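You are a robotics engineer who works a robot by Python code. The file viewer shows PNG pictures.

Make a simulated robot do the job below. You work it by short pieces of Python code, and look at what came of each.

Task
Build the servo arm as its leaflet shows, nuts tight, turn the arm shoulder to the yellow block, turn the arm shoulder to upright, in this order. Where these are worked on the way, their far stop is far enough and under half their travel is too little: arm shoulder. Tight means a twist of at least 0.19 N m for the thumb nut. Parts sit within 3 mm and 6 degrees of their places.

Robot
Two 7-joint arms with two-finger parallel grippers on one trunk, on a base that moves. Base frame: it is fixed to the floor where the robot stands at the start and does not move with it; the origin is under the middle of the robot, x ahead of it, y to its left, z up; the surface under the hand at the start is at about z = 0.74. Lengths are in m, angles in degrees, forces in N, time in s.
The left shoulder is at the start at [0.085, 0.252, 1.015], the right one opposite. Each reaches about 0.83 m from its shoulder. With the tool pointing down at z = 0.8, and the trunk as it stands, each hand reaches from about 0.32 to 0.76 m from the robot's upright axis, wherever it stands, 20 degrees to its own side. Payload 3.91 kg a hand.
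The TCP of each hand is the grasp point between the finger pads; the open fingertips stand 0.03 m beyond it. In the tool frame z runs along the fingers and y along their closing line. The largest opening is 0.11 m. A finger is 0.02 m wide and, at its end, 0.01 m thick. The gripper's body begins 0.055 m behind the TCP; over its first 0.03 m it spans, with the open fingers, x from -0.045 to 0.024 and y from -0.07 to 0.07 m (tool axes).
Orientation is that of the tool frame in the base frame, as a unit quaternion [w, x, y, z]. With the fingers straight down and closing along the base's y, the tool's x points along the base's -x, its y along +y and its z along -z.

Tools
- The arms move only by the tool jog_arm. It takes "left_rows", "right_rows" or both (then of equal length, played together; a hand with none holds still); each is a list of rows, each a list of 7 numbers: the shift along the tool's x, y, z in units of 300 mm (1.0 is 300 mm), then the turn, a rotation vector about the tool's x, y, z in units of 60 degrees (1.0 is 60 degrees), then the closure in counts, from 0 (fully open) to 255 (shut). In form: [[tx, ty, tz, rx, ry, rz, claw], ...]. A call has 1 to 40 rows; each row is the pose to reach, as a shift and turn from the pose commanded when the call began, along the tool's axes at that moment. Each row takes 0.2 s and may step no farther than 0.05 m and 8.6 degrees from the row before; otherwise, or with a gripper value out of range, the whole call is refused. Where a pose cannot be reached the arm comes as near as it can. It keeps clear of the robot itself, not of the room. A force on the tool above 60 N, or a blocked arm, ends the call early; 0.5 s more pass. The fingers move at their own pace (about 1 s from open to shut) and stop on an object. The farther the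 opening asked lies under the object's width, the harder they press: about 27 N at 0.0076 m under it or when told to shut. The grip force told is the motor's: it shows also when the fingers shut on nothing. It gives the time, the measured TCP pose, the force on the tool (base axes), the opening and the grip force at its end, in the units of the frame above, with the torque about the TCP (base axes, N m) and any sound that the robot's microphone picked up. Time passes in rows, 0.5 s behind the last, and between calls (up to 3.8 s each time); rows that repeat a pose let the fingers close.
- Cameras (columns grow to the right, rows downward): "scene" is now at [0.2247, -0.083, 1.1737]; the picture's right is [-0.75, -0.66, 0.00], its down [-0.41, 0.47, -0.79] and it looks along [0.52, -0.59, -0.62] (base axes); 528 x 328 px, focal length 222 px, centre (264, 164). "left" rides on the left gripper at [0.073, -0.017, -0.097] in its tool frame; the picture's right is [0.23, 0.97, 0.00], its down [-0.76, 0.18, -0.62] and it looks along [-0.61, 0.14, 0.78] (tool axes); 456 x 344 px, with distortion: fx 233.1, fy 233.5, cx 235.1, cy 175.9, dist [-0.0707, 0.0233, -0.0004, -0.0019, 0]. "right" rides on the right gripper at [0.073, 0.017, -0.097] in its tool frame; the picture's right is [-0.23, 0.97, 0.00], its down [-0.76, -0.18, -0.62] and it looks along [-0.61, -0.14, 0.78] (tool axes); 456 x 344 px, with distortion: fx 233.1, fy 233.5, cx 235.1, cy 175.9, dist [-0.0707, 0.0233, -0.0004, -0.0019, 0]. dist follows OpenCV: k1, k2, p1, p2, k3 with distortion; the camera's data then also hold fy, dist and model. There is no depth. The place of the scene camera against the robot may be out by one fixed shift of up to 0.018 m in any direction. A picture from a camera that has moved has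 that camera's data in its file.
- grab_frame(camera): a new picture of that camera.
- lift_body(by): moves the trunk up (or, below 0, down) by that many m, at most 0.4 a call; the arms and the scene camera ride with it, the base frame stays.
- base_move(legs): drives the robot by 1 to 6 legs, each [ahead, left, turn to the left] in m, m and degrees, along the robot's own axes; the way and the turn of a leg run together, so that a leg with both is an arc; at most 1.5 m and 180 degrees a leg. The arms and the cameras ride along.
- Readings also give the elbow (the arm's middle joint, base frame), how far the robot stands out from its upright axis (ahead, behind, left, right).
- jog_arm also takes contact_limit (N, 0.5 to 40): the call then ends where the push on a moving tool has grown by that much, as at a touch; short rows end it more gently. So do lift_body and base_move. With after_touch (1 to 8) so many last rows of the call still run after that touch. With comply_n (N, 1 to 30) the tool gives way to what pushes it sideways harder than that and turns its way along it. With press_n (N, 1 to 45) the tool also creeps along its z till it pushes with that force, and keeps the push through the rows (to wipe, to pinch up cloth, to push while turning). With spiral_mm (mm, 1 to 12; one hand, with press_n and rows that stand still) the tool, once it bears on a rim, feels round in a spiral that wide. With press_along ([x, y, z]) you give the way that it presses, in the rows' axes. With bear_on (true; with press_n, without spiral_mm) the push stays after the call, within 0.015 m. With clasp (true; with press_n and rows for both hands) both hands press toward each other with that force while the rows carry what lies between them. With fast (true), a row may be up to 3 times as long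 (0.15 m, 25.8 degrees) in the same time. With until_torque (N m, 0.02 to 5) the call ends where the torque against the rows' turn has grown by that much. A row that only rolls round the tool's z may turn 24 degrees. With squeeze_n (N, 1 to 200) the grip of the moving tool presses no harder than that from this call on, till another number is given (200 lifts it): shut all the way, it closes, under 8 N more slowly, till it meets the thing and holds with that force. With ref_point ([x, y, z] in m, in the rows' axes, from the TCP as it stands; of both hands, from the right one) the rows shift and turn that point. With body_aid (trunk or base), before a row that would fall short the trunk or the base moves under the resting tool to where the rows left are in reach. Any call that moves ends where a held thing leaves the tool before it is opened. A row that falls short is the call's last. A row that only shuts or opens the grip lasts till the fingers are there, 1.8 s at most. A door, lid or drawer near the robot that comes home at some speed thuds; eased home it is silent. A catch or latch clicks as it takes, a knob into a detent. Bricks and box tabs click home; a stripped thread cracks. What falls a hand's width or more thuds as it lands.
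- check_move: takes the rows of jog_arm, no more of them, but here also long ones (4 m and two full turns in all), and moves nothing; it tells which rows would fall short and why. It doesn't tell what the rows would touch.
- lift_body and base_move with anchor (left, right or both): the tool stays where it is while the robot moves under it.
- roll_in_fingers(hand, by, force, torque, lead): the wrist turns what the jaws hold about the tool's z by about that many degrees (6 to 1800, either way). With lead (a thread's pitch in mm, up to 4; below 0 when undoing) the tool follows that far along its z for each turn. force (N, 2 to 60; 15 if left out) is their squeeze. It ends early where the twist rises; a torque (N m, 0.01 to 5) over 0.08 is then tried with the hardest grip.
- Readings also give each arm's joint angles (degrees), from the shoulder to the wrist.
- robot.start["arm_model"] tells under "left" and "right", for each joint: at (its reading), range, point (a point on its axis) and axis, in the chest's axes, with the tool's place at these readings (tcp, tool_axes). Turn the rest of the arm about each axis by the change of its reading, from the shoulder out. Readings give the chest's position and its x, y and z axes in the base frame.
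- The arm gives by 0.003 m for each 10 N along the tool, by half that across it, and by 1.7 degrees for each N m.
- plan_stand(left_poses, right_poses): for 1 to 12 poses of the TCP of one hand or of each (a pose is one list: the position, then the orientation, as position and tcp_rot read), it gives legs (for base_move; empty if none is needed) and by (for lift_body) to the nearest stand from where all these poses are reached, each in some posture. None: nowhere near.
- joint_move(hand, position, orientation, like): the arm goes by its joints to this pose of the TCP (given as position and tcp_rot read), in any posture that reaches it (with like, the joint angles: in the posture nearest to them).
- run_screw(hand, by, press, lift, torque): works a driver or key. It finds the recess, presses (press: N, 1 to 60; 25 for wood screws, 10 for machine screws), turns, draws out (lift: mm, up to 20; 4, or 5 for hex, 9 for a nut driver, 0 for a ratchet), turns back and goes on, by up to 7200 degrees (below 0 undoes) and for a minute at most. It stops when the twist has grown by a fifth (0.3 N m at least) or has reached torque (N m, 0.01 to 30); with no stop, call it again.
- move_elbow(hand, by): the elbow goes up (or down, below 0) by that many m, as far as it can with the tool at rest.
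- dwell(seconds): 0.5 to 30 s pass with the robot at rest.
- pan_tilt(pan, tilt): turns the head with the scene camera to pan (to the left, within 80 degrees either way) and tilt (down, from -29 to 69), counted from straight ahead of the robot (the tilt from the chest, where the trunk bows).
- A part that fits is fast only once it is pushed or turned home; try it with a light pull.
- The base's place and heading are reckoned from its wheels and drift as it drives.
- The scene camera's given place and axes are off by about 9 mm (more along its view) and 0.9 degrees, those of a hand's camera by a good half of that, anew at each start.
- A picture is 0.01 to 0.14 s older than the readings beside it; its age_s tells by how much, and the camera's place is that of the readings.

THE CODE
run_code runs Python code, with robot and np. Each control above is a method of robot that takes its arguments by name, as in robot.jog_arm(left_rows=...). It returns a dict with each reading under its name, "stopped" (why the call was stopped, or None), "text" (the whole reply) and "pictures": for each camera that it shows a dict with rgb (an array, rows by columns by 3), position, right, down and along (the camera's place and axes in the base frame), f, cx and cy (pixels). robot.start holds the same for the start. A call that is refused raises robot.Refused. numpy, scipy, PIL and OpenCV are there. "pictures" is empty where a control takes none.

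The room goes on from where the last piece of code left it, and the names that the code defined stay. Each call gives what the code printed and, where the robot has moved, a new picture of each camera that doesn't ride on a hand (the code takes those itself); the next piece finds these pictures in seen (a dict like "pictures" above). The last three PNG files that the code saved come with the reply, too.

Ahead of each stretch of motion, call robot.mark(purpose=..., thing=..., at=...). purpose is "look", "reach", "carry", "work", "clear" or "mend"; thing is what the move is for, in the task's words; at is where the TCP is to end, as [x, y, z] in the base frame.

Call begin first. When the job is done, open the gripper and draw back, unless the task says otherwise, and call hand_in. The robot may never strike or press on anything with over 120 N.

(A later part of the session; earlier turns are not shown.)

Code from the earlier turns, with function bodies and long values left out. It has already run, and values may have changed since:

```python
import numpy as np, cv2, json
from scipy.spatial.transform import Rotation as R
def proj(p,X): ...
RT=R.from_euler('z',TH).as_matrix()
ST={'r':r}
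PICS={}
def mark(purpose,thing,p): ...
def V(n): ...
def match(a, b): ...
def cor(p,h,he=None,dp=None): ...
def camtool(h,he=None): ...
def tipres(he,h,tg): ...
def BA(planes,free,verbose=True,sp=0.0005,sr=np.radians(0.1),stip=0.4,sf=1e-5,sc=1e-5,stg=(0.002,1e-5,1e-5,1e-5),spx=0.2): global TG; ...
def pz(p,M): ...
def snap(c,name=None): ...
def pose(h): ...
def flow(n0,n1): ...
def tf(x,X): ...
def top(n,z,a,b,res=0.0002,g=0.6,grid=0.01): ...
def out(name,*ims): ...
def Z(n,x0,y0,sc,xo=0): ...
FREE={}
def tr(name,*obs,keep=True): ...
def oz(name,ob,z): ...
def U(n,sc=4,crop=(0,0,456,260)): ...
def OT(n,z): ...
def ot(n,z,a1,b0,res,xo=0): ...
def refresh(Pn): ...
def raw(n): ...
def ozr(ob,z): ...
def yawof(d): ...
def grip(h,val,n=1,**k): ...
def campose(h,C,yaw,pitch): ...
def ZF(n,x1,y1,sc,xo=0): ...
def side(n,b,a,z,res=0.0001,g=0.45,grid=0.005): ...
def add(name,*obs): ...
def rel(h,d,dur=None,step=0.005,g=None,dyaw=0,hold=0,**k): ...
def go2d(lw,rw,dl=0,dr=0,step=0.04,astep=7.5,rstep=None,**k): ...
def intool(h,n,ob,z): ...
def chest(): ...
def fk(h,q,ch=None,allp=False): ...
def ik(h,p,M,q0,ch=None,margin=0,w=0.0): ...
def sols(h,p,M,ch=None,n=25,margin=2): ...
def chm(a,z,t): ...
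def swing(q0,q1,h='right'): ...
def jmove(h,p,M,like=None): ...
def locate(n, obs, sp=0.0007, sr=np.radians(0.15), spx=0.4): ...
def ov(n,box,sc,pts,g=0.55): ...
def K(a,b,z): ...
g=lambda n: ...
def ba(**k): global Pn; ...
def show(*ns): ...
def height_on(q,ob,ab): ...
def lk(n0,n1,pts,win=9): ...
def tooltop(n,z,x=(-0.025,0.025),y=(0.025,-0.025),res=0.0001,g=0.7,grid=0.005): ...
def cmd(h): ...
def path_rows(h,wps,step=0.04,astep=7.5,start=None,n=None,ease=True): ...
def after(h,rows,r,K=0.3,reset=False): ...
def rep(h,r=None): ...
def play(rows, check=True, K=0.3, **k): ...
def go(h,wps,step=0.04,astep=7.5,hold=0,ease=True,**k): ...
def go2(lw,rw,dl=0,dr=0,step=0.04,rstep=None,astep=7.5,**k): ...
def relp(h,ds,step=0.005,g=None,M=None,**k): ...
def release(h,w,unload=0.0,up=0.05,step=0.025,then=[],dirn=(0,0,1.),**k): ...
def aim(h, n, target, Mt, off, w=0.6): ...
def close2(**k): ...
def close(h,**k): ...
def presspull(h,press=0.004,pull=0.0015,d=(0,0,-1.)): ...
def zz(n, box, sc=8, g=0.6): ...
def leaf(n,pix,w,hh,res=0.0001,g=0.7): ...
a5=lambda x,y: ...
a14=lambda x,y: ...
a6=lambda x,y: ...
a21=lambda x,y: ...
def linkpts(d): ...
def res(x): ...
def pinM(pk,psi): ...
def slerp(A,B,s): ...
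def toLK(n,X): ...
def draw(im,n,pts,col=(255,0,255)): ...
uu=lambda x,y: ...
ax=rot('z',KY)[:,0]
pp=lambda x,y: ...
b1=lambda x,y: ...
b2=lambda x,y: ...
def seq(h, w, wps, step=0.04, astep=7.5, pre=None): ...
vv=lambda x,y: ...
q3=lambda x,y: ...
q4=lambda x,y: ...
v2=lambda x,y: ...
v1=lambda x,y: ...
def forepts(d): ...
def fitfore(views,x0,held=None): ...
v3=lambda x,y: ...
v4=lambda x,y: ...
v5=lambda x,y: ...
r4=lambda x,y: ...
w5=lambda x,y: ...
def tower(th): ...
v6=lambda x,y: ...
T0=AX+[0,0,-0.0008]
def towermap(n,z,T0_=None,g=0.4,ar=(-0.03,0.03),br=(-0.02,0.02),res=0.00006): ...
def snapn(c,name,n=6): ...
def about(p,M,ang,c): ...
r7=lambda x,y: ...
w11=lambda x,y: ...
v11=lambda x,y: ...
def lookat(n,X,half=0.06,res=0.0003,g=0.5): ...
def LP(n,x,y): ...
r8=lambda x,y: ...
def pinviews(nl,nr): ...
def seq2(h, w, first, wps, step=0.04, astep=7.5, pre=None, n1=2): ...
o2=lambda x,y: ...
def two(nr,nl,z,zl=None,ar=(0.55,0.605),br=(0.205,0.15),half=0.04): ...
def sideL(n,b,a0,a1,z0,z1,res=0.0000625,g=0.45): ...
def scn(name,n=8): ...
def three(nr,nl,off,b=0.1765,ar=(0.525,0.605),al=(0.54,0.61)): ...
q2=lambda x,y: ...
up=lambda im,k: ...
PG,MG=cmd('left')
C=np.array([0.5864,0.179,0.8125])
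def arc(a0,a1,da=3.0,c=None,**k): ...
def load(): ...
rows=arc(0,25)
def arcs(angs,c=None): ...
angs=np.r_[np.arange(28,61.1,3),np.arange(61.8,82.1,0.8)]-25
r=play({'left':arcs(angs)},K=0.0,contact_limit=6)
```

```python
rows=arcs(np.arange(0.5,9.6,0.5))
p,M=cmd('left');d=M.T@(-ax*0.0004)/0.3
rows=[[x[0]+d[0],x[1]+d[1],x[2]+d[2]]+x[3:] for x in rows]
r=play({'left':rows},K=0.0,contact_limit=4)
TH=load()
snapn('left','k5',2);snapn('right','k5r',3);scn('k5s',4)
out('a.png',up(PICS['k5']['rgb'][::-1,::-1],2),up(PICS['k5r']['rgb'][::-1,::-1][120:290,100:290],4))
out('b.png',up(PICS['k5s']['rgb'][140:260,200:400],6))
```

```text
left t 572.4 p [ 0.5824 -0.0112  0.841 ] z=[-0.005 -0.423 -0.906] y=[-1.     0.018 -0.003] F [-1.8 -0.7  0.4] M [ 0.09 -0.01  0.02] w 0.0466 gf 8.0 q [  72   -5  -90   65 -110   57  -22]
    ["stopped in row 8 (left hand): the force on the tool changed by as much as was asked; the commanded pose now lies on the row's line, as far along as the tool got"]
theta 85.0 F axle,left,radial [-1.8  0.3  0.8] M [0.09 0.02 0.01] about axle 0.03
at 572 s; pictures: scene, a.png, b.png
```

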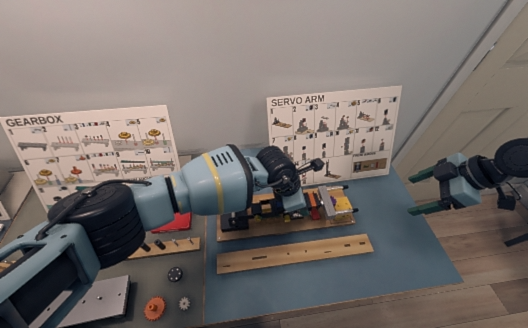

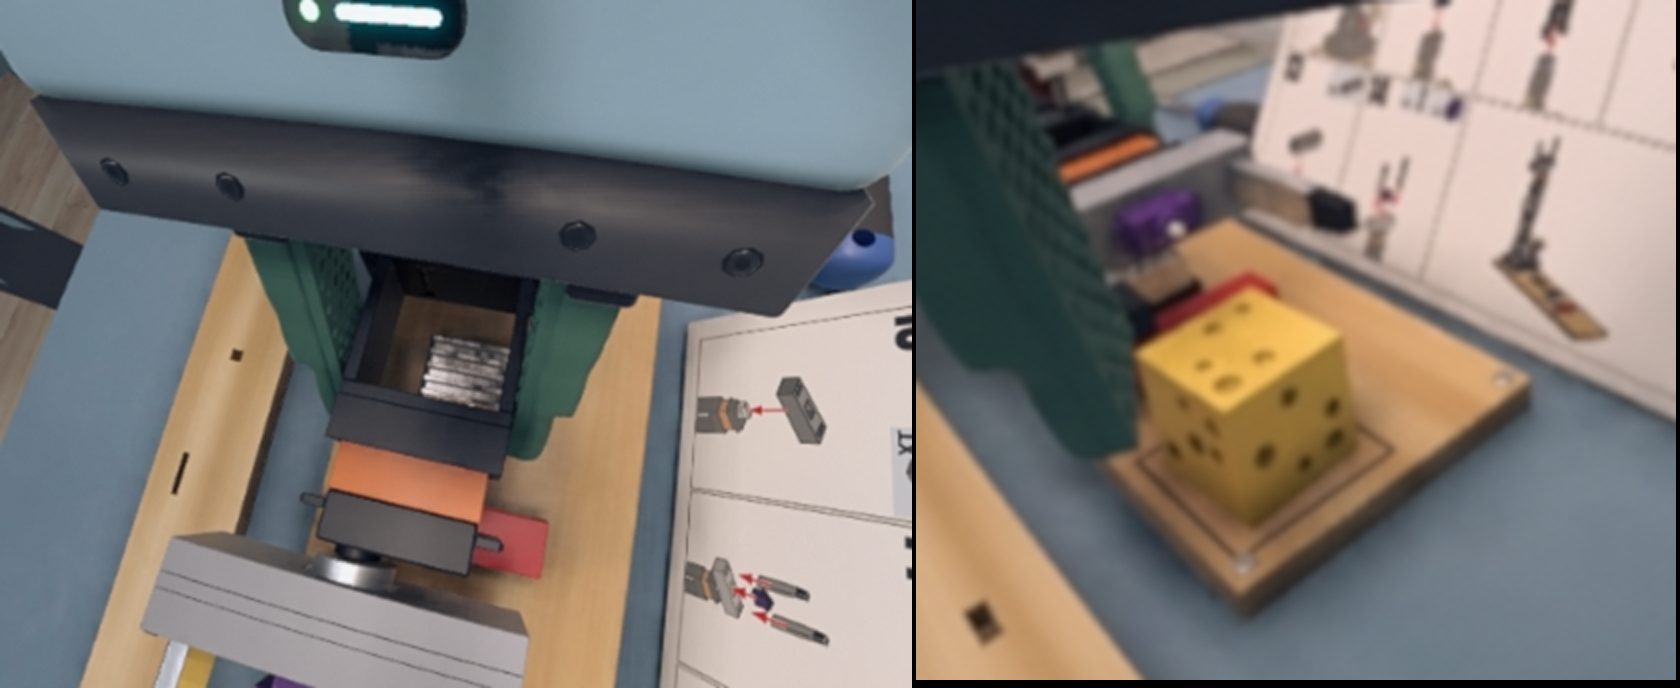

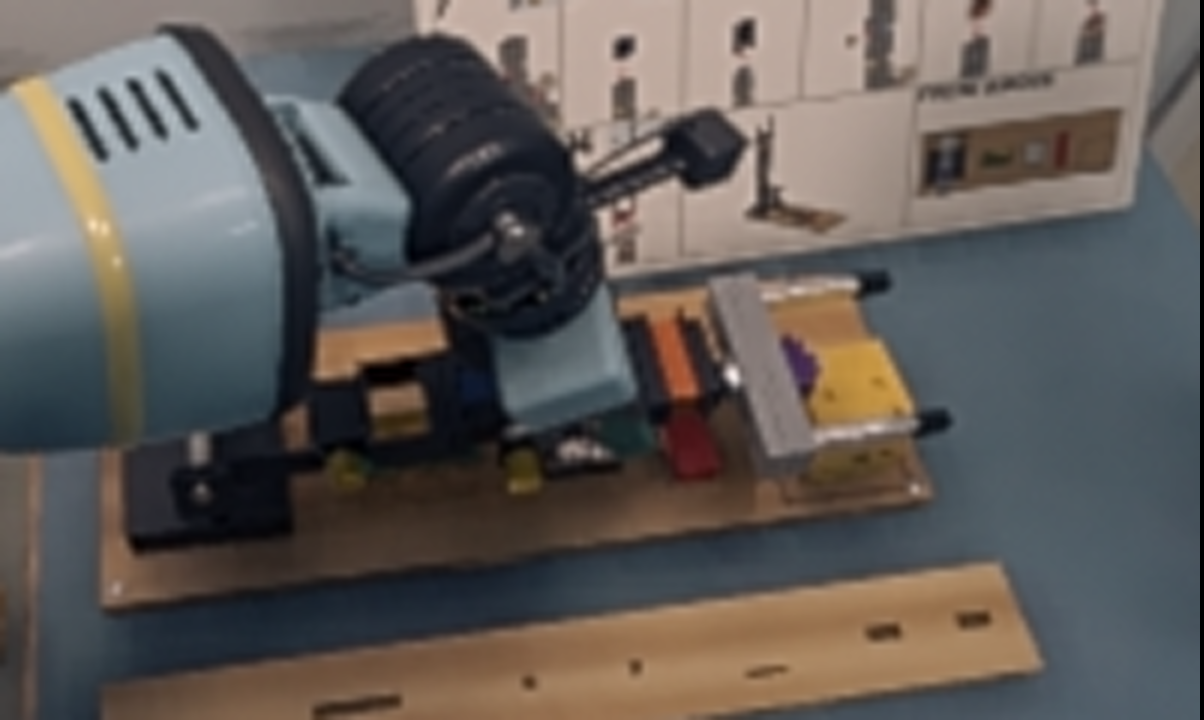

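```python
r=play({'left':arcs([0.3,0.6,0.6,0.6])},K=0.0,check=False)
TH=load()
snapn('right','k6r',3);snapn('left','k6',2)
out('a.png',up(PICS['k5r']['rgb'][::-1,::-1][140:230,130:230],8),up(PICS['k6r']['rgb'][::-1,::-1][140:230,130:230],8))
```

```text
left t 573.2 p [ 0.5827 -0.0104  0.8386] z=[-0.004 -0.415 -0.91 ] y=[-1.     0.018 -0.003] F [-2.9 -0.2  0. ] M [-0.01 -0.04 -0.03] w 0.0466 gf 7.4 q [  72   -5  -90   65 -110   57  -22]
   left track err mm [ 0.3  1.1 -0.4] deg [-0.14 -0.02 -0.02]
theta 85.5 F axle,left,radial [-2.9  0.   0.3] M [-0.01 -0.03  0.04] about axle -0.01
at 573 s; pictures: scene, a.png
```

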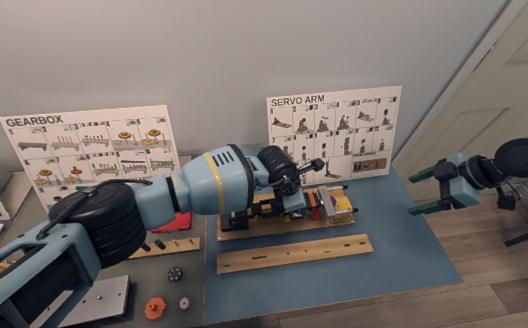

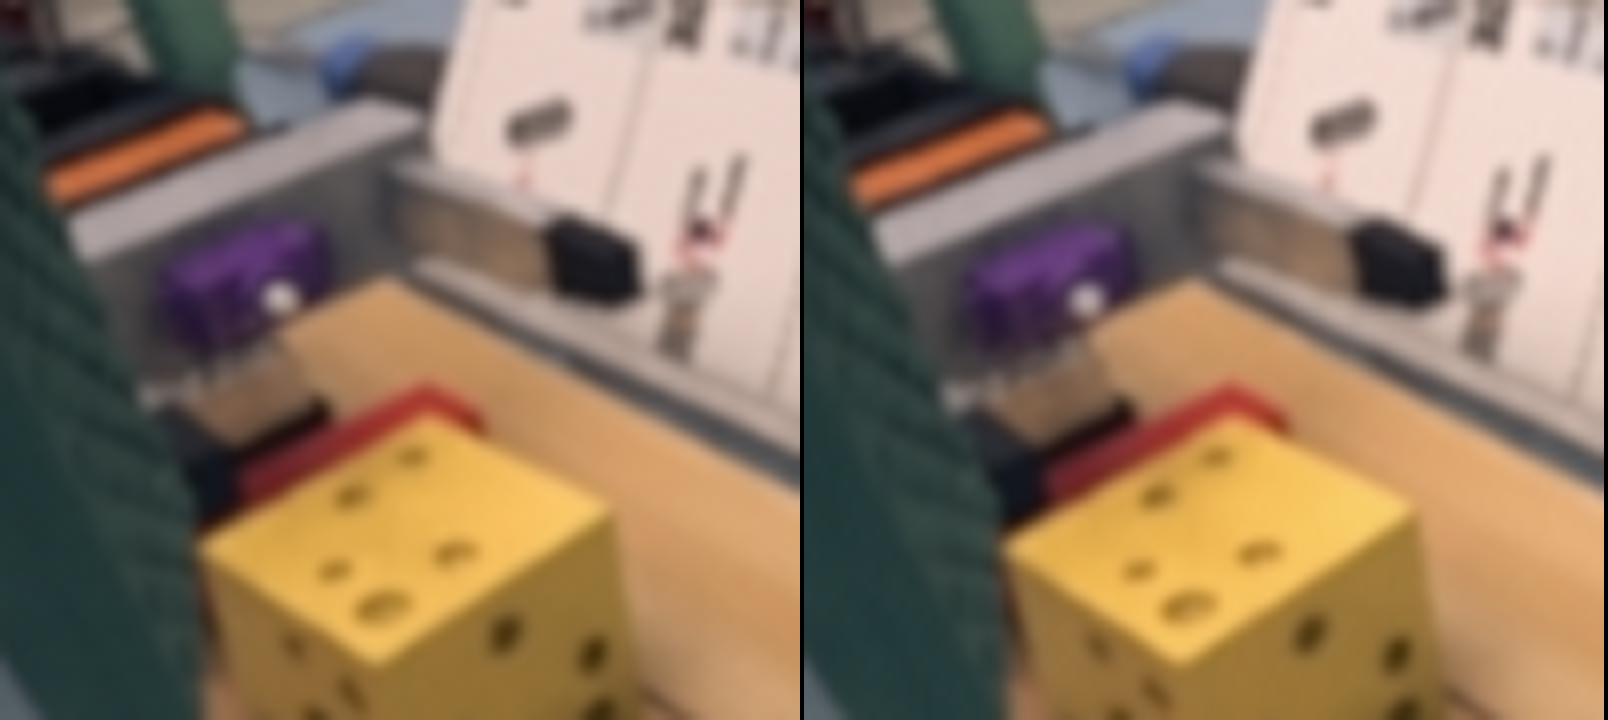

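```python
rows=arcs(np.arange(0.5,5.6,0.5))
p,M=cmd('left');d=M.T@(-ax*0.0004)/0.3
rows=[[x[0]+d[0],x[1]+d[1],x[2]+d[2]]+x[3:] for x in rows]
r=play({'left':rows},K=0.0,contact_limit=6.5)
TH=load()
snapn('right','k7r',3);snapn('left','k7',2)
out('a.png',up(PICS['k6r']['rgb'][::-1,::-1][140:240,130:230],8),up(PICS['k7r']['rgb'][::-1,::-1][140:240,130:230],8))
out('b.png',up(PICS['k2']['rgb'][::-1,::-1],2),up(PICS['k7']['rgb'][::-1,::-1],2))
```

```text
left t 575.9 p [ 0.5827 -0.0122  0.8218] z=[-0.005 -0.32  -0.947] y=[-1.     0.017 -0.   ] F [-0.8 -2.5  0.5] M [ 0.04 -0.03 -0.02] w 0.0466 gf 8.5 q [  72  -10  -92   58 -110   60  -22]
    ['heard: pop']
   left track err mm [0.7 1.  1.2] deg [0.24 0.16 0.07]
theta 91.3 F axle,left,radial [-0.7  0.6  2.5] M [ 0.04 -0.02  0.03] about axle -0.03
at 576 s; pictures: scene, a.png, b.png
```

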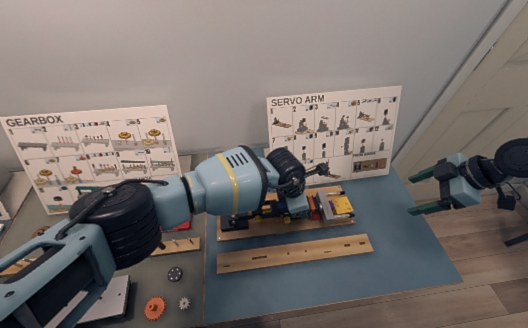

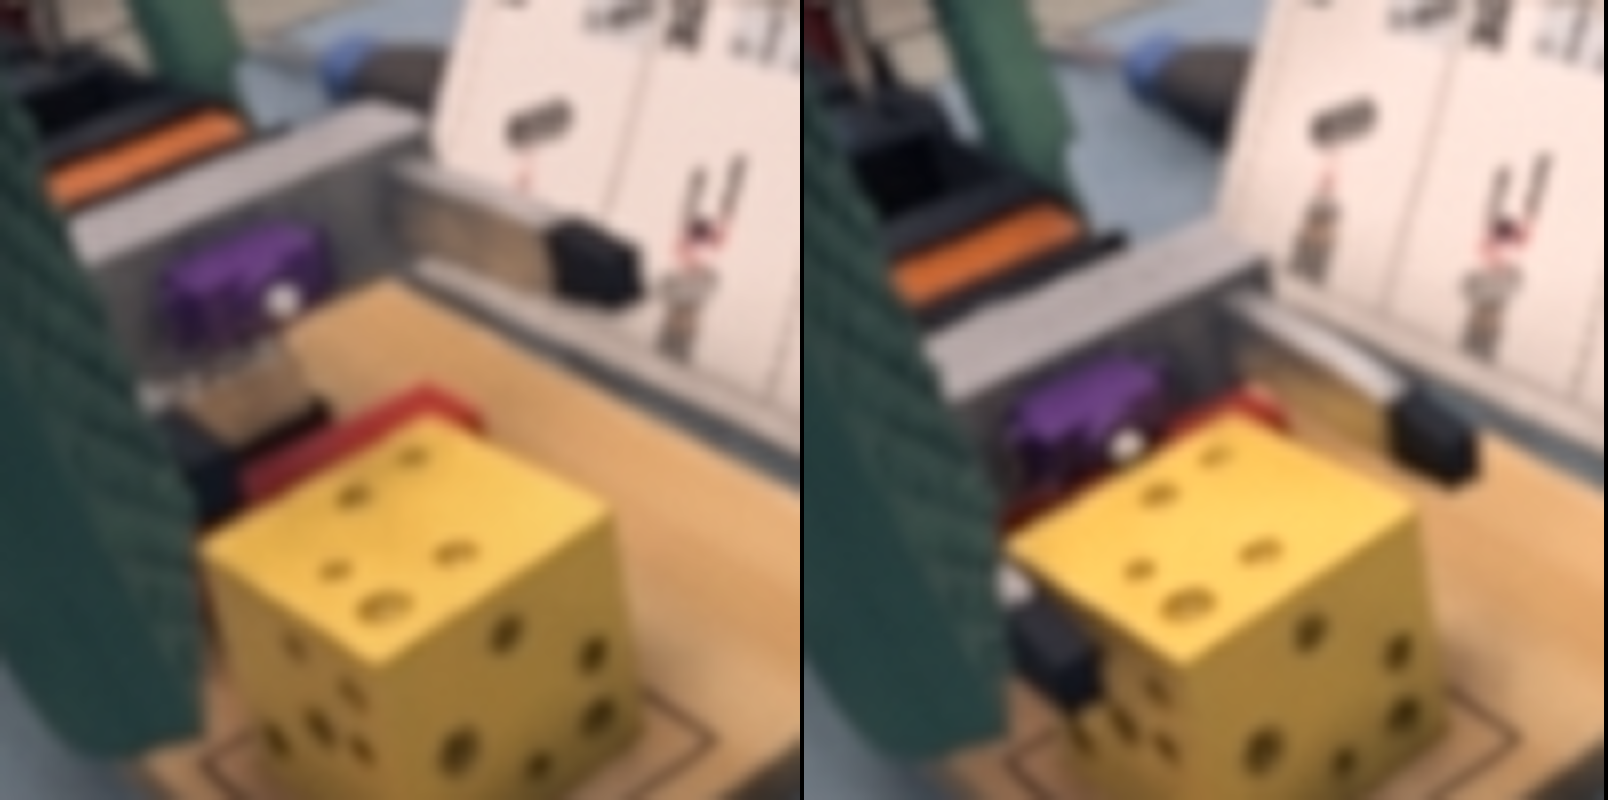

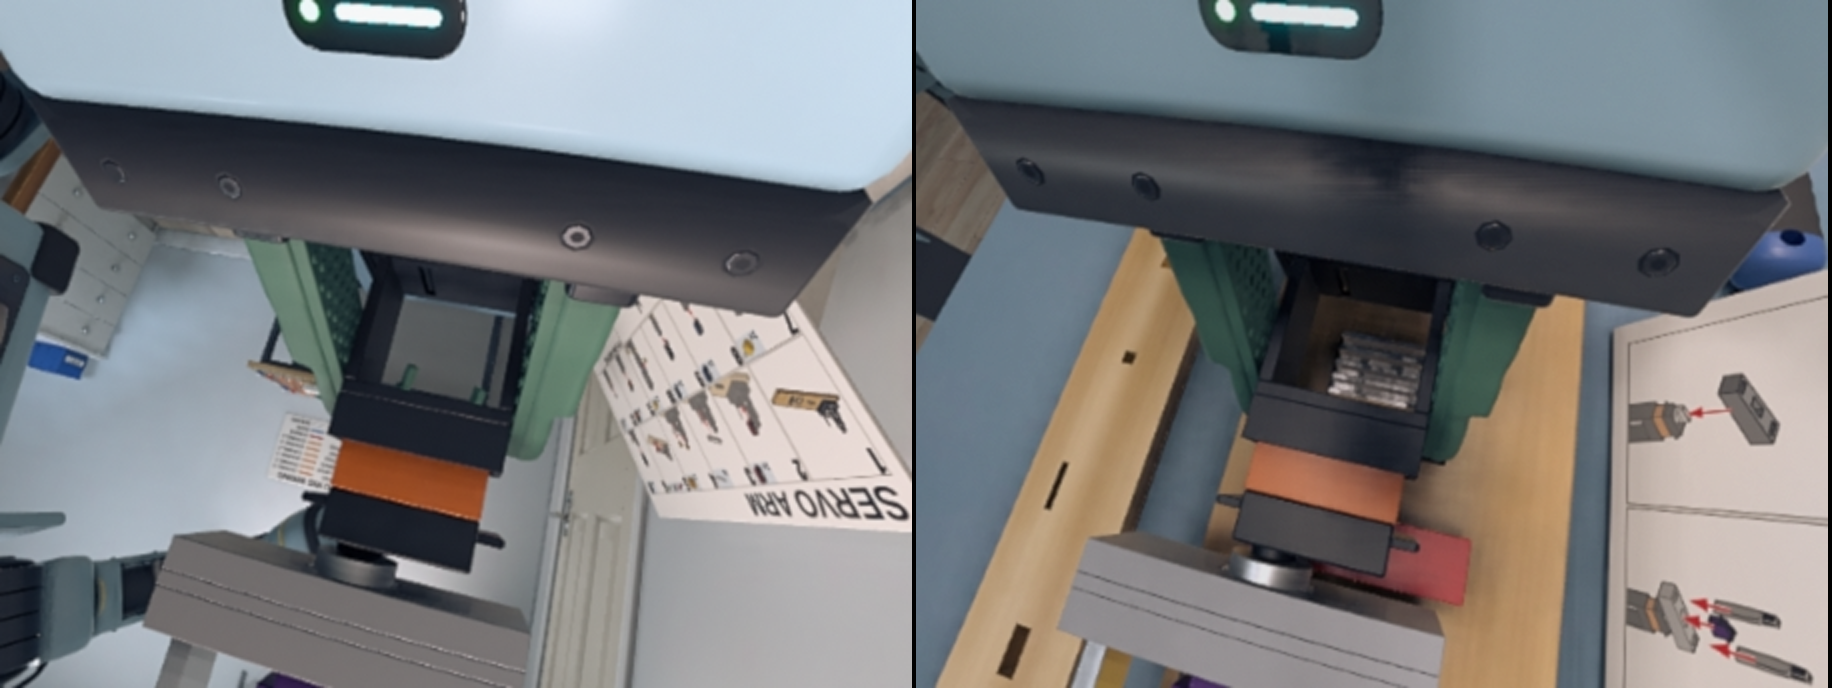

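```python
print(ST['r']['text'])
scn('k7s',12);snapn('right','k7r',8);snapn('left','k7',6)
g=lambda im,ga=0.55:(255*(im/255.)**ga).astype(np.uint8)
out('a.png',np.vstack([up(g(PICS['k5s']['rgb'][170:245,210:370]),9),up(g(PICS['k7s']['rgb'][170:245,210:370]),9)]))
out('b.png',up(g(PICS['k6r']['rgb'][::-1,::-1][120:200,105:195]),10),up(g(PICS['k7r']['rgb'][::-1,::-1][120:200,105:195]),10))
out('c.png',up(g(PICS['k5']['rgb'][::-1,::-1][110:344,130:310]),5),up(g(PICS['k7']['rgb'][::-1,::-1][110:344,130:310]),5))
```

```text
time: 575.9
left_position: [0.599, -0.5436, 0.8215]
left_tcp_rot: [-0.13, -0.593, 0.789, -0.098]
left_ft_force: [-1.4, -2.2, 0.5]
left_moment: [0.03, -0.04, -0.02]
left_gripper_width: 0.0466
left_finger_force: 8.5
left_joint angles: [71.9, -9.9, -92.5, 58.1, -109.8, 59.9, -22.2]
left_elbow: [0.5682, -0.1939, 1.0834]
right_position: [0.4666, -0.7954, 0.9208]
right_tcp_rot: [0.203, -0.357, 0.908, 0.079]
right_ft_force: [0.5, 0.3, -0.8]
right_moment: [-0.01, 0.0, 0.0]
right_gripper_width: 0.0906
right_finger_force: 0.0
right_joint angles: [75.2, 90.3, -90.8, 109.3, 101.3, -45.5, -48.9]
right_elbow: [0.1316, -0.8534, 1.2285]
left joints allow a turn about the tool's z of: [150.0, -200.0]
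trunk travel left (down, up): [-0.496, 0.019]
robot x, y, heading: [0.2417, -0.2755, -14.9]
stands out: [0.473, 0.28, 0.315, 0.646]
chest position: [0.2383, -0.2745, 1.2482]
chest axes: [[0.9465, -0.251, -0.2027], [0.2564, 0.9666, 0.0002], [0.1959, -0.0522, 0.9792]]
head pan, tilt: [-8.1, 52.1]
heard: pop
at 576 s; pictures: a.png, b.png, c.png
```

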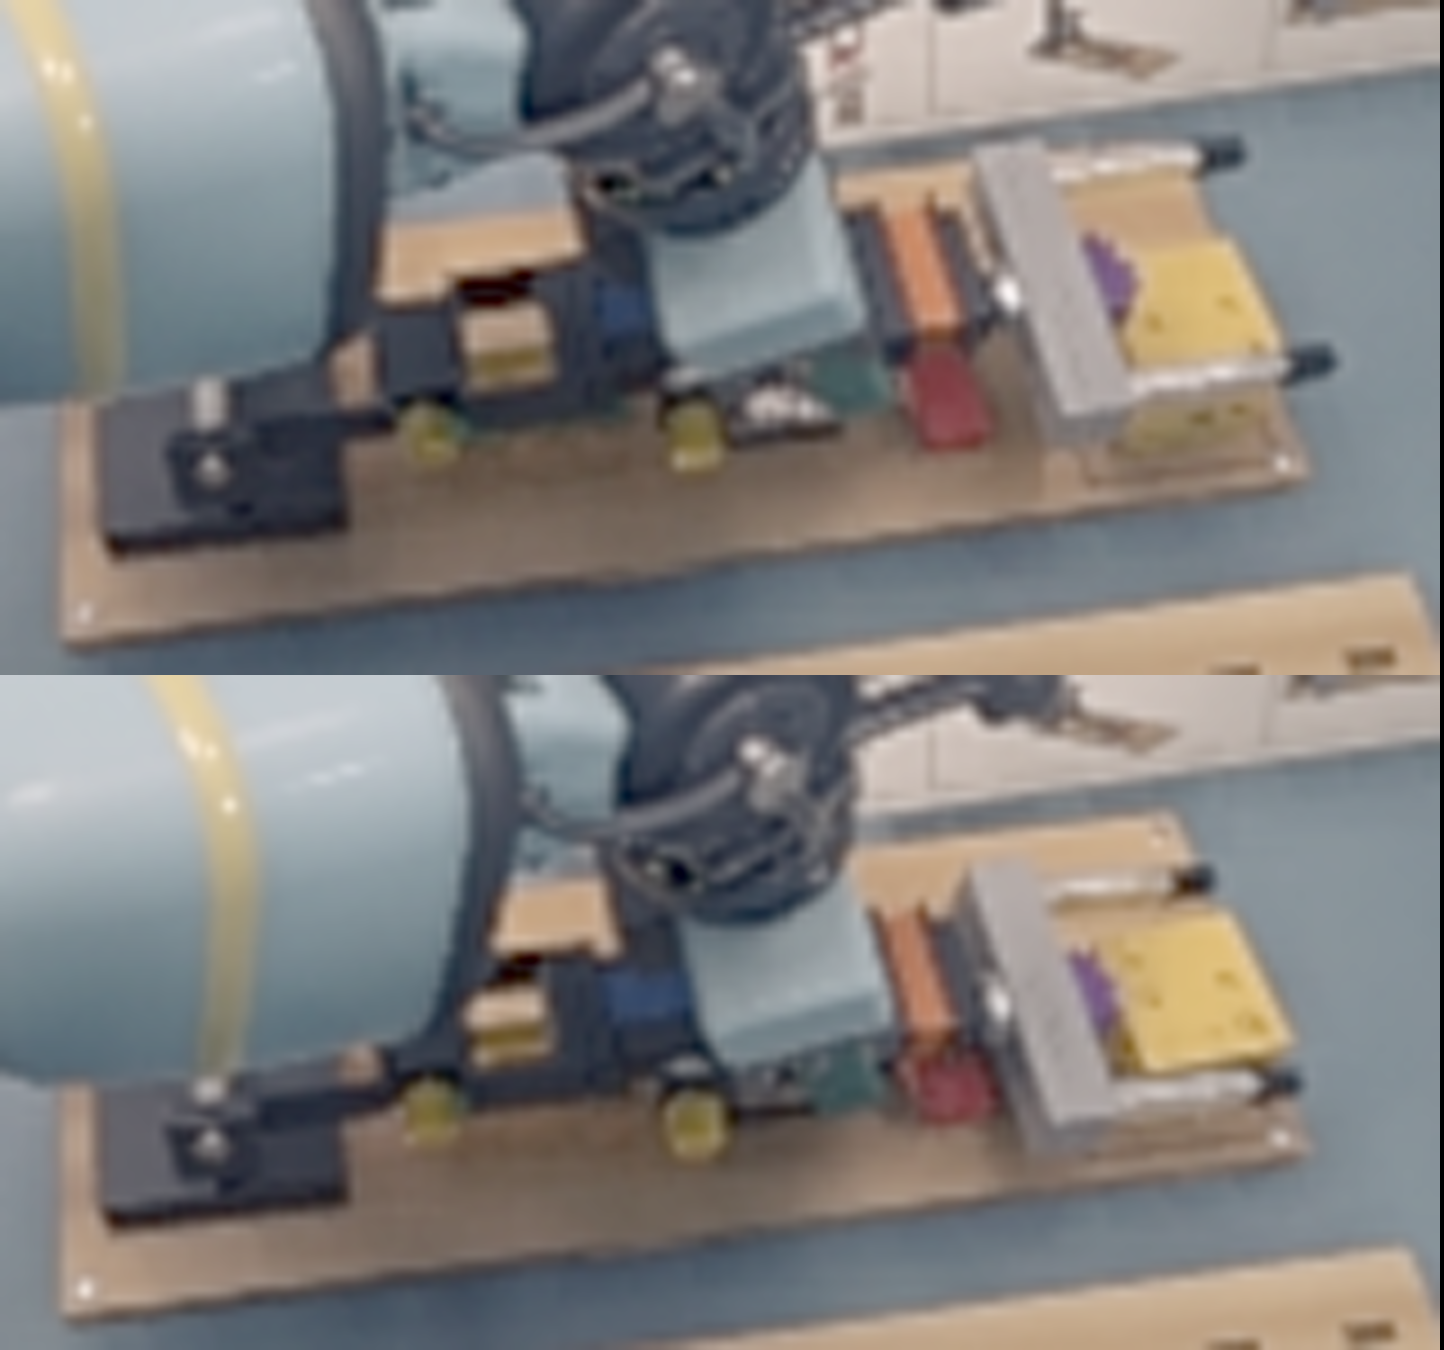

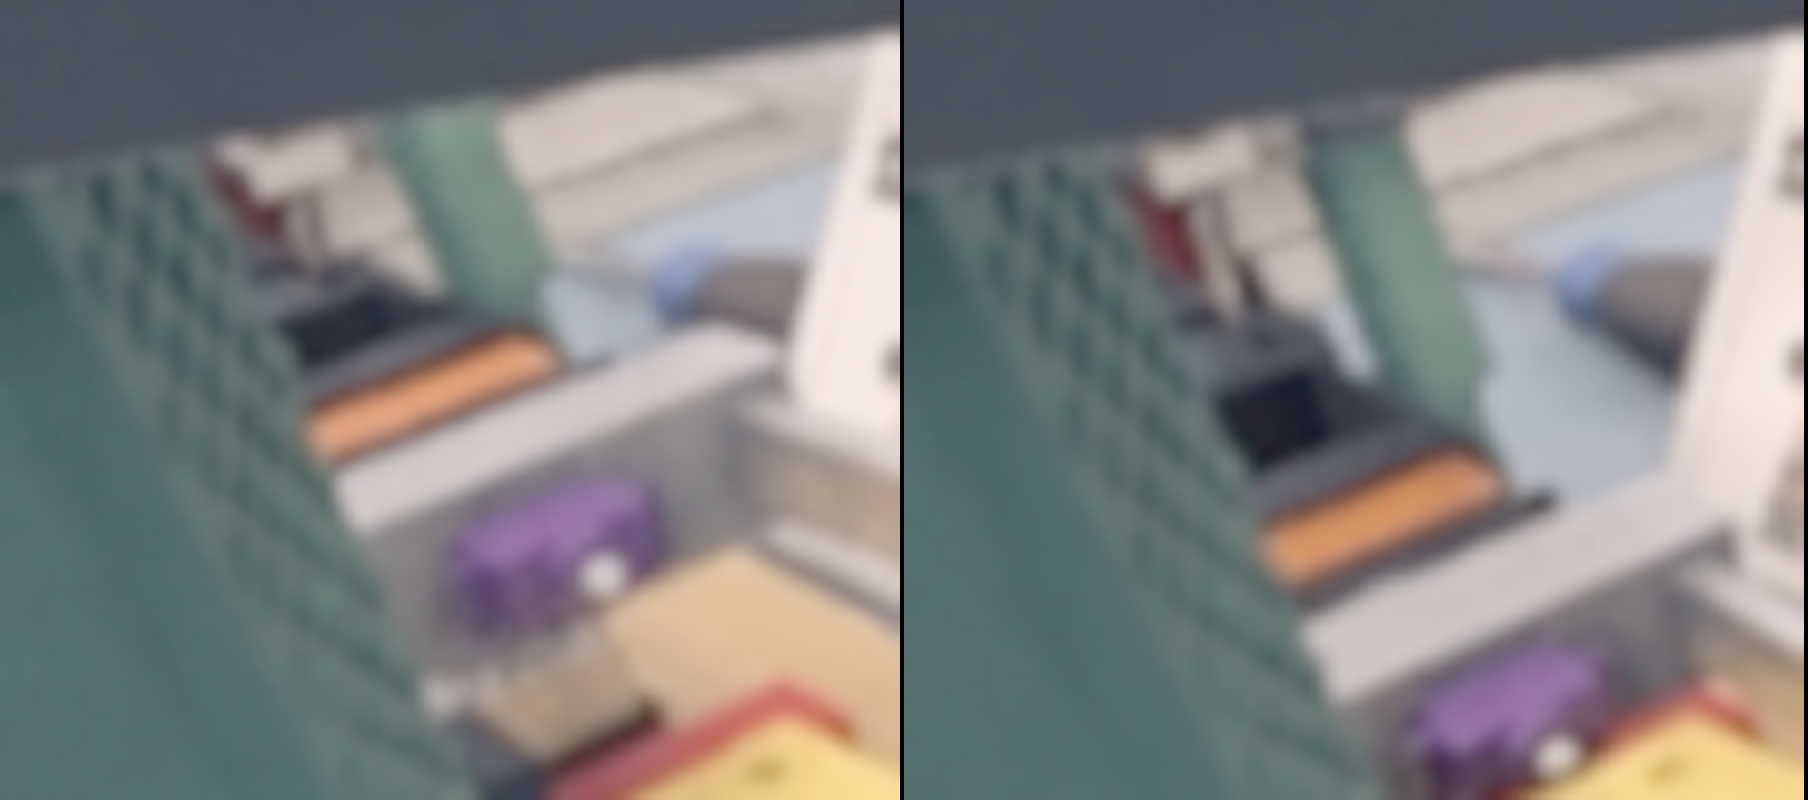

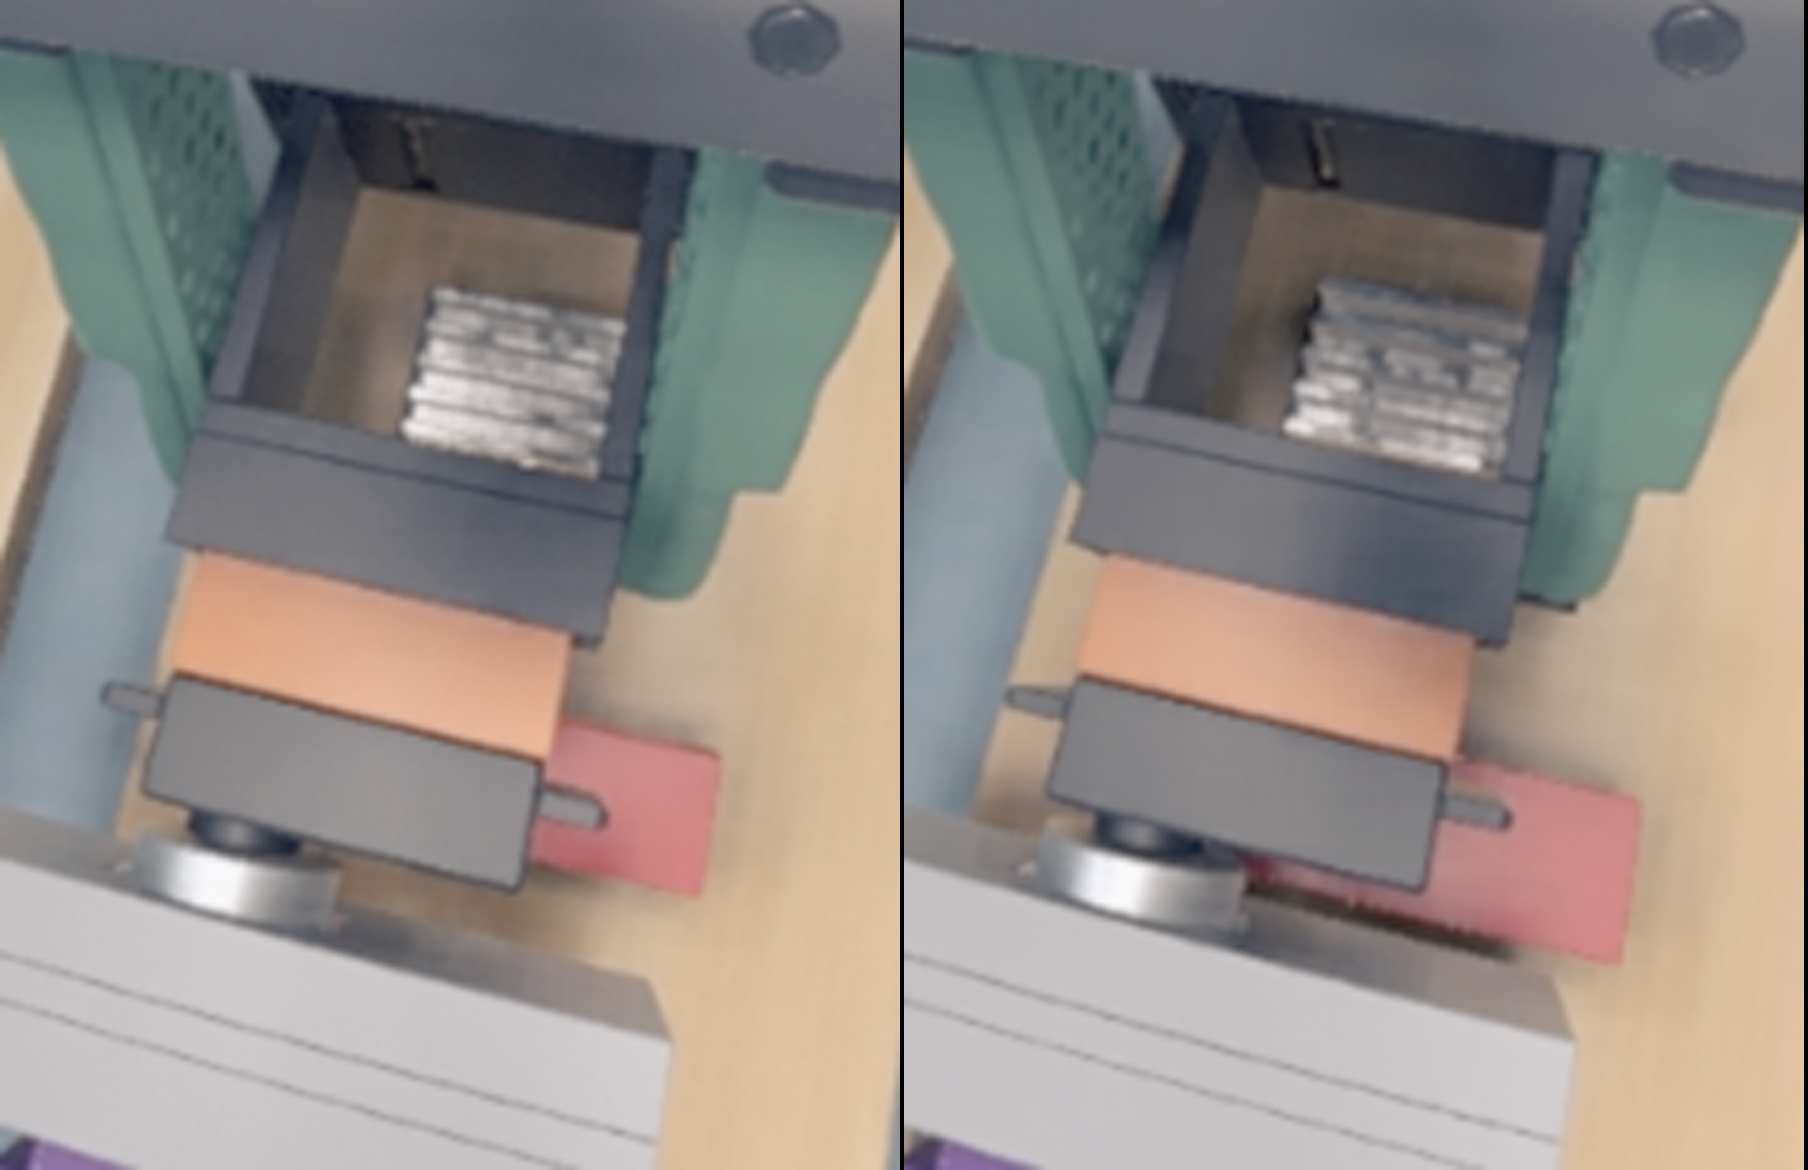

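```python
print({k:(np.round(v[0],4) if isinstance(v,(list,tuple)) else v) for k,v in FREE.items()})
q=PICS['k7s'];print(q['position'],q['along'],q['f'])
print([k for k in PICS.keys()][-150:])
def tw(a,b,z,th):
    p=np.array([a,b,z]);return about(p,np.eye(3),th,T0)[0]
for z in (0.811,0.87,0.88,0.925,0.954,1.08):
    for n,th in (('k5s',85),('k7s',85),('k7s',91.3)):
        print(z,n,th,((proj(PICS[n],np.array([tw(0.548,0.179,z,th)]))[0]-[210,170]+0.5)*9).round(0),end=' | ')
    print()
```

```text
{'bbFR': array([0.559 , 0.141 , 0.7558]), 'btFL': array([0.5596, 0.2182, 0.781 ]), 'btBR': array([0.6604, 0.1376, 0.7815]), 'btBL': array([0.6628, 0.2168, 0.7816]), 'scrFL': array([0.5457, 0.2262, 0.7547]), 'stRt': array([0.6426, 0.1487, 0.8404]), 'stLt': array([0.6433, 0.2064, 0.8411]), 'stRf': array([0.6414, 0.1484, 0.7845]), 'stLf': array([0.6428, 0.206 , 0.7831]), 'tFL': array([0.5744, 0.1864, 0.8871]), 'tBL': array([0.5979, 0.1863, 0.8872]), 'sFR': array([0.5671, 0.1671, 0.8656]), 'sFL': array([0.5677, 0.1916, 0.8649]), 'axle': array([0.5603, 0.1791, 0.8118]), 'sH2': array([ 0.5245, -0.3316,  0.7473]), 'sH1': array([ 0.4756, -0.3599,  0.7451]), 'sC3': array([ 0.5412, -0.3349,  0.7467]), 'sC4': array([ 0.5297, -0.3159,  0.747 ]), 'sC1': array([ 0.4713, -0.3758,  0.7426]), 'rBR': array([0.4946, 0.2007, 0.7928]), 'rBL': array([0.4957, 0.2208, 0.7911]), 'rbR': array([0.488 , 0.2009, 0.7923]), 'rbL': array([0.4882, 0.2203, 0.7924]), 'bbFL': array([0.5598, 0.2178, 0.7578]), 'brdFL': array([0.5386, 0.2335, 0.7531]), 'rackBL': array([0.5033, 0.2362, 0.7509]), 'rackFL': array([0.4542, 0.2372, 0.747 ]), 'gearW': array([0.4003, 0.3175, 0.7487]), 'sinkBL': array([0.6183, 0.0149, 0.7592]), 'pcbBL': array([0.4912, 0.1517, 0.7525]), 'cap': array([0.4694, 0.1417, 0.7636]), 'pkBL': array([0.6569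, 0.1872, 0.7875]), 'pkBR': array([0.6556, 0.1665, 0.7911]), 'scrBL': array([0.6635, 0.2237, 0.7539]), 'drvHole': array([0.7454, 0.0885, 0.7703]), 'gH1': array([0.6419, 0.4841, 0.758 ]), 'tBRt': array([0.5956, 0.1708, 0.8896]), 'bbBR': array([0.6596, 0.1371, 0.7563]), 'sFRc': array([0.6306, 0.1377, 0.8299]), 'sBRc': array([0.6524, 0.1369, 0.8299]), 'sFLc': array([0.6327, 0.2183, 0.8309]), 'hR': array([0.6421, 0.1489, 0.8296]), 'hL': array([0.6437, 0.2066, 0.8297]), 'shBL': array([0.6057, 0.1904, 0.866 ]), 'skBL': array([0.6008, 0.0968, 0.7619]), 'skBR': array([0.5993, 0.0507, 0.7626]), 'skFRb': array([0.5878, 0.0512, 0.7551]), 'skFLb': array([0.5887, 0.0973, 0.7553]), 'sinkBR': array([ 0.6171, -0.0274,  0.7604]), 'sinkFLb': array([0.5678, 0.0162, 0.7549]), 'scr1': array([ 0.5658, -0.0614,  0.7649]), 'scr2': array([ 0.5766, -0.0616,  0.7649]), 'scr3': array([ 0.5869, -0.062 ,  0.7647]), 'pinH': array([0.5738, 0.1786, 0.8775]), 'pcbFL': array([0.4623, 0.1518, 0.7507]), 'pcbFR': array([0.4615, 0.0901, 0.7511]), 'hdBL': array([0.4888, 0.147 , 0.7609]), 'hdFL': array([0.4793, 0.1475, 0.7612]), 'hdBR': array([0.489 , 0.0943, 0.7603]), 'hdFR': array([0.4791, 0.0945, 0.7595]), 'pin1': array([0.4746, 0.0412, 0.7674]), 'mkBL': array([ 0.6033, -0.1051,  0.7525]), 'leafBL': array([0.6846, 0.0463, 0.7426]), 'tsFLb': array([ 0.5576, -0.0539,  0.7523]), 'mkFL': array([ 0.5382, -0.1047,  0.7506]), 'scrBR': array([ 0.6583, -0.1752,  0.7506]), 'u1': array([0.6966, 0.3054, 0.8074]), 'u2': array([0.7206, 0.2991, 0.8088]), 'u3': array([0.7126, 0.258 , 0.8078]), 'u4': array([0.6881, 0.264 , 0.8066]), 'ub4': array([0.6901, 0.2682, 0.7404]), 'ub1': array([0.6967, 0.2997, 0.7399]), 'um1': array([0.6967, 0.3047, 0.7625]), 'sl1': array([0.7016, 0.2917, 0.7997]), 'sl2': array([0.7155, 0.2888, 0.7991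]), 'uh': array([0.6942, 0.2607, 0.7606]), 'glBR': array([0.6925, 0.3251, 0.742 ]), 'glS': array([0.7025, 0.3413, 0.7635]), 'glT': array([0.7242, 0.3397, 0.8046]), 'glH': array([0.7128, 0.3473, 0.7849]), 'pinA': array([0.4753, 0.0399, 0.7669]), 'pinB': array([ 0.4739, -0.0099,  0.7676])}
[0.2944 0.1416 1.3941] [ 0.6089 -0.0833 -0.7888] 221.7
['H7', 'G4', 'G5', 'G6', 'G7', 'H8', 'H9', 'S_a', 'H10', 'H11', 'H12', 'H13', 'U1', 'U2', 'U3', 'P1', 'P2', 'S_b', 'P3', 'U4', 'P4', 'U5', 'U6', 'U7', 'P5', 'P6', 'U8', 'P7', 'U9', 'P8', 'U10', 'V1', 'Q1', 'Q2', 'Q3', 'S_c', 'V2', 'Q4', 'Q5', 'Q6', 'Q7', 'V3', 'R1', 'V4', 'R2_', 'R3', 'V5', 'R4', 'V6', 'V7', 'V8', 'R5', 'S_d', 'V9', 'V10', 'R6', 'V11', 'R7', 'R8', 'V12', 'R9', 'V13', 'R10', 'V14', 'R11', 'V15', 'W1', 'O1', 'O2', 'O3', 'W2', 'O4', 'W3', 'O5', 'W4', 'N1', 'N2', 'N3', 'N4', 'W5', 'N5', 'W6', 'N6', 'W7', 'M1', 'M2', 'M3', 'W8', 'S_e', 'M4', 'W9', 'M5', 'W10', 'X1', 'X2', 'X3', 'W11', 'X4', 'W12', 'X5', 'W13', 'f1', 'f1l', 'f2', 'f3', 'f4', 'f4l', 'f5', 'f5l', 'f6', 'f6l', 'f7', 'f7l', 'f8', 'f8l', 'g1', 'g1l', 'g2', 'g3', 'g4', 'g4l', 'g5', 'g5l', 'g6', 'g6l', 'g7', 'g7l', 'g8', 'g8l', 'g9', 'g9l', 'g10', 'g10l', 'h1', 'h1l', 'h1s', 'k1', 'k1s', 'k2', 'k3', 'k4', 'k4r', 'k5', 'k5r', 'k5s', 'k6r', 'k6', 'k7r', 'k7', 'k7s']
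0.811 k5s 85 [256. 488.] | 0.811 k7s 85 [256. 488.] | 0.811 k7s 91.3 [255. 488.] | 
0.87 k5s 85 [446. 459.] | 0.87 k7s 85 [446. 459.] | 0.87 k7s 91.3 [447. 468.] | 
0.88 k5s 85 [478. 455.] | 0.88 k7s 85 [478. 455.] | 0.88 k7s 91.3 [479. 465.] | 
0.925 k5s 85 [623. 433.] | 0.925 k7s 85 [623. 433.] | 0.925 k7s 91.3 [622. 450.] | 
0.954 k5s 85 [717. 419.] | 0.954 k7s 85 [717. 419.] | 0.954 k7s 91.3 [714. 440.] | 
1.08 k5s 85 [1123.  358.] | 1.08 k7s 85 [1122.  358.] | 1.08 k7s 91.3 [1102.  400.] |
at 576 s; pictures: none, as the robot has not moved
```

```python
def ycen(n,x0,x1,y0,y1):
    im=PICS[n]['rgb'].astype(float)[y0:y1,x0:x1]
    w=np.clip((np.minimum(im[...,0]*0.85,im[...,1])-im[...,2]*1.5),0,None)
    yy,xx=np.mgrid[y0:y1,x0:x1];return round((w*xx).sum()/w.sum(),2),round((w*yy).sum()/w.sum(),2),round(w.sum())
for n in ('k5s','k7s'): print(n,ycen(n,252,264,213,224),ycen(n,281,293,213,226))
A=g(PICS['k5s']['rgb'][192:232,225:305],0.42);B=g(PICS['k7s']['rgb'][192:232,225:305],0.42)
def gridim(im,k):
    im=up(im,k).copy()
    for y in range(0,im.shape[0],5*k): cv2.line(im,(0,y),(im.shape[1],y),(255,0,255),1)
    return im
out('a.png',np.vstack([gridim(A,18),gridim(B,18)]))
# earlier side views of the upper link and blue servo, for reference
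out('b.png',sideL('h1l',0.191,0.53,0.65,0.80,1.0,0.0002,g=0.45))
```

```text
k5s (np.float64(257.35), np.float64(218.72), 272) (np.float64(286.69), np.float64(218.5), 499)
k7s (np.float64(257.31), np.float64(218.74), 484) (np.float64(286.82), np.float64(220.1), 602)
at 576 s; pictures: a.png, b.png
```

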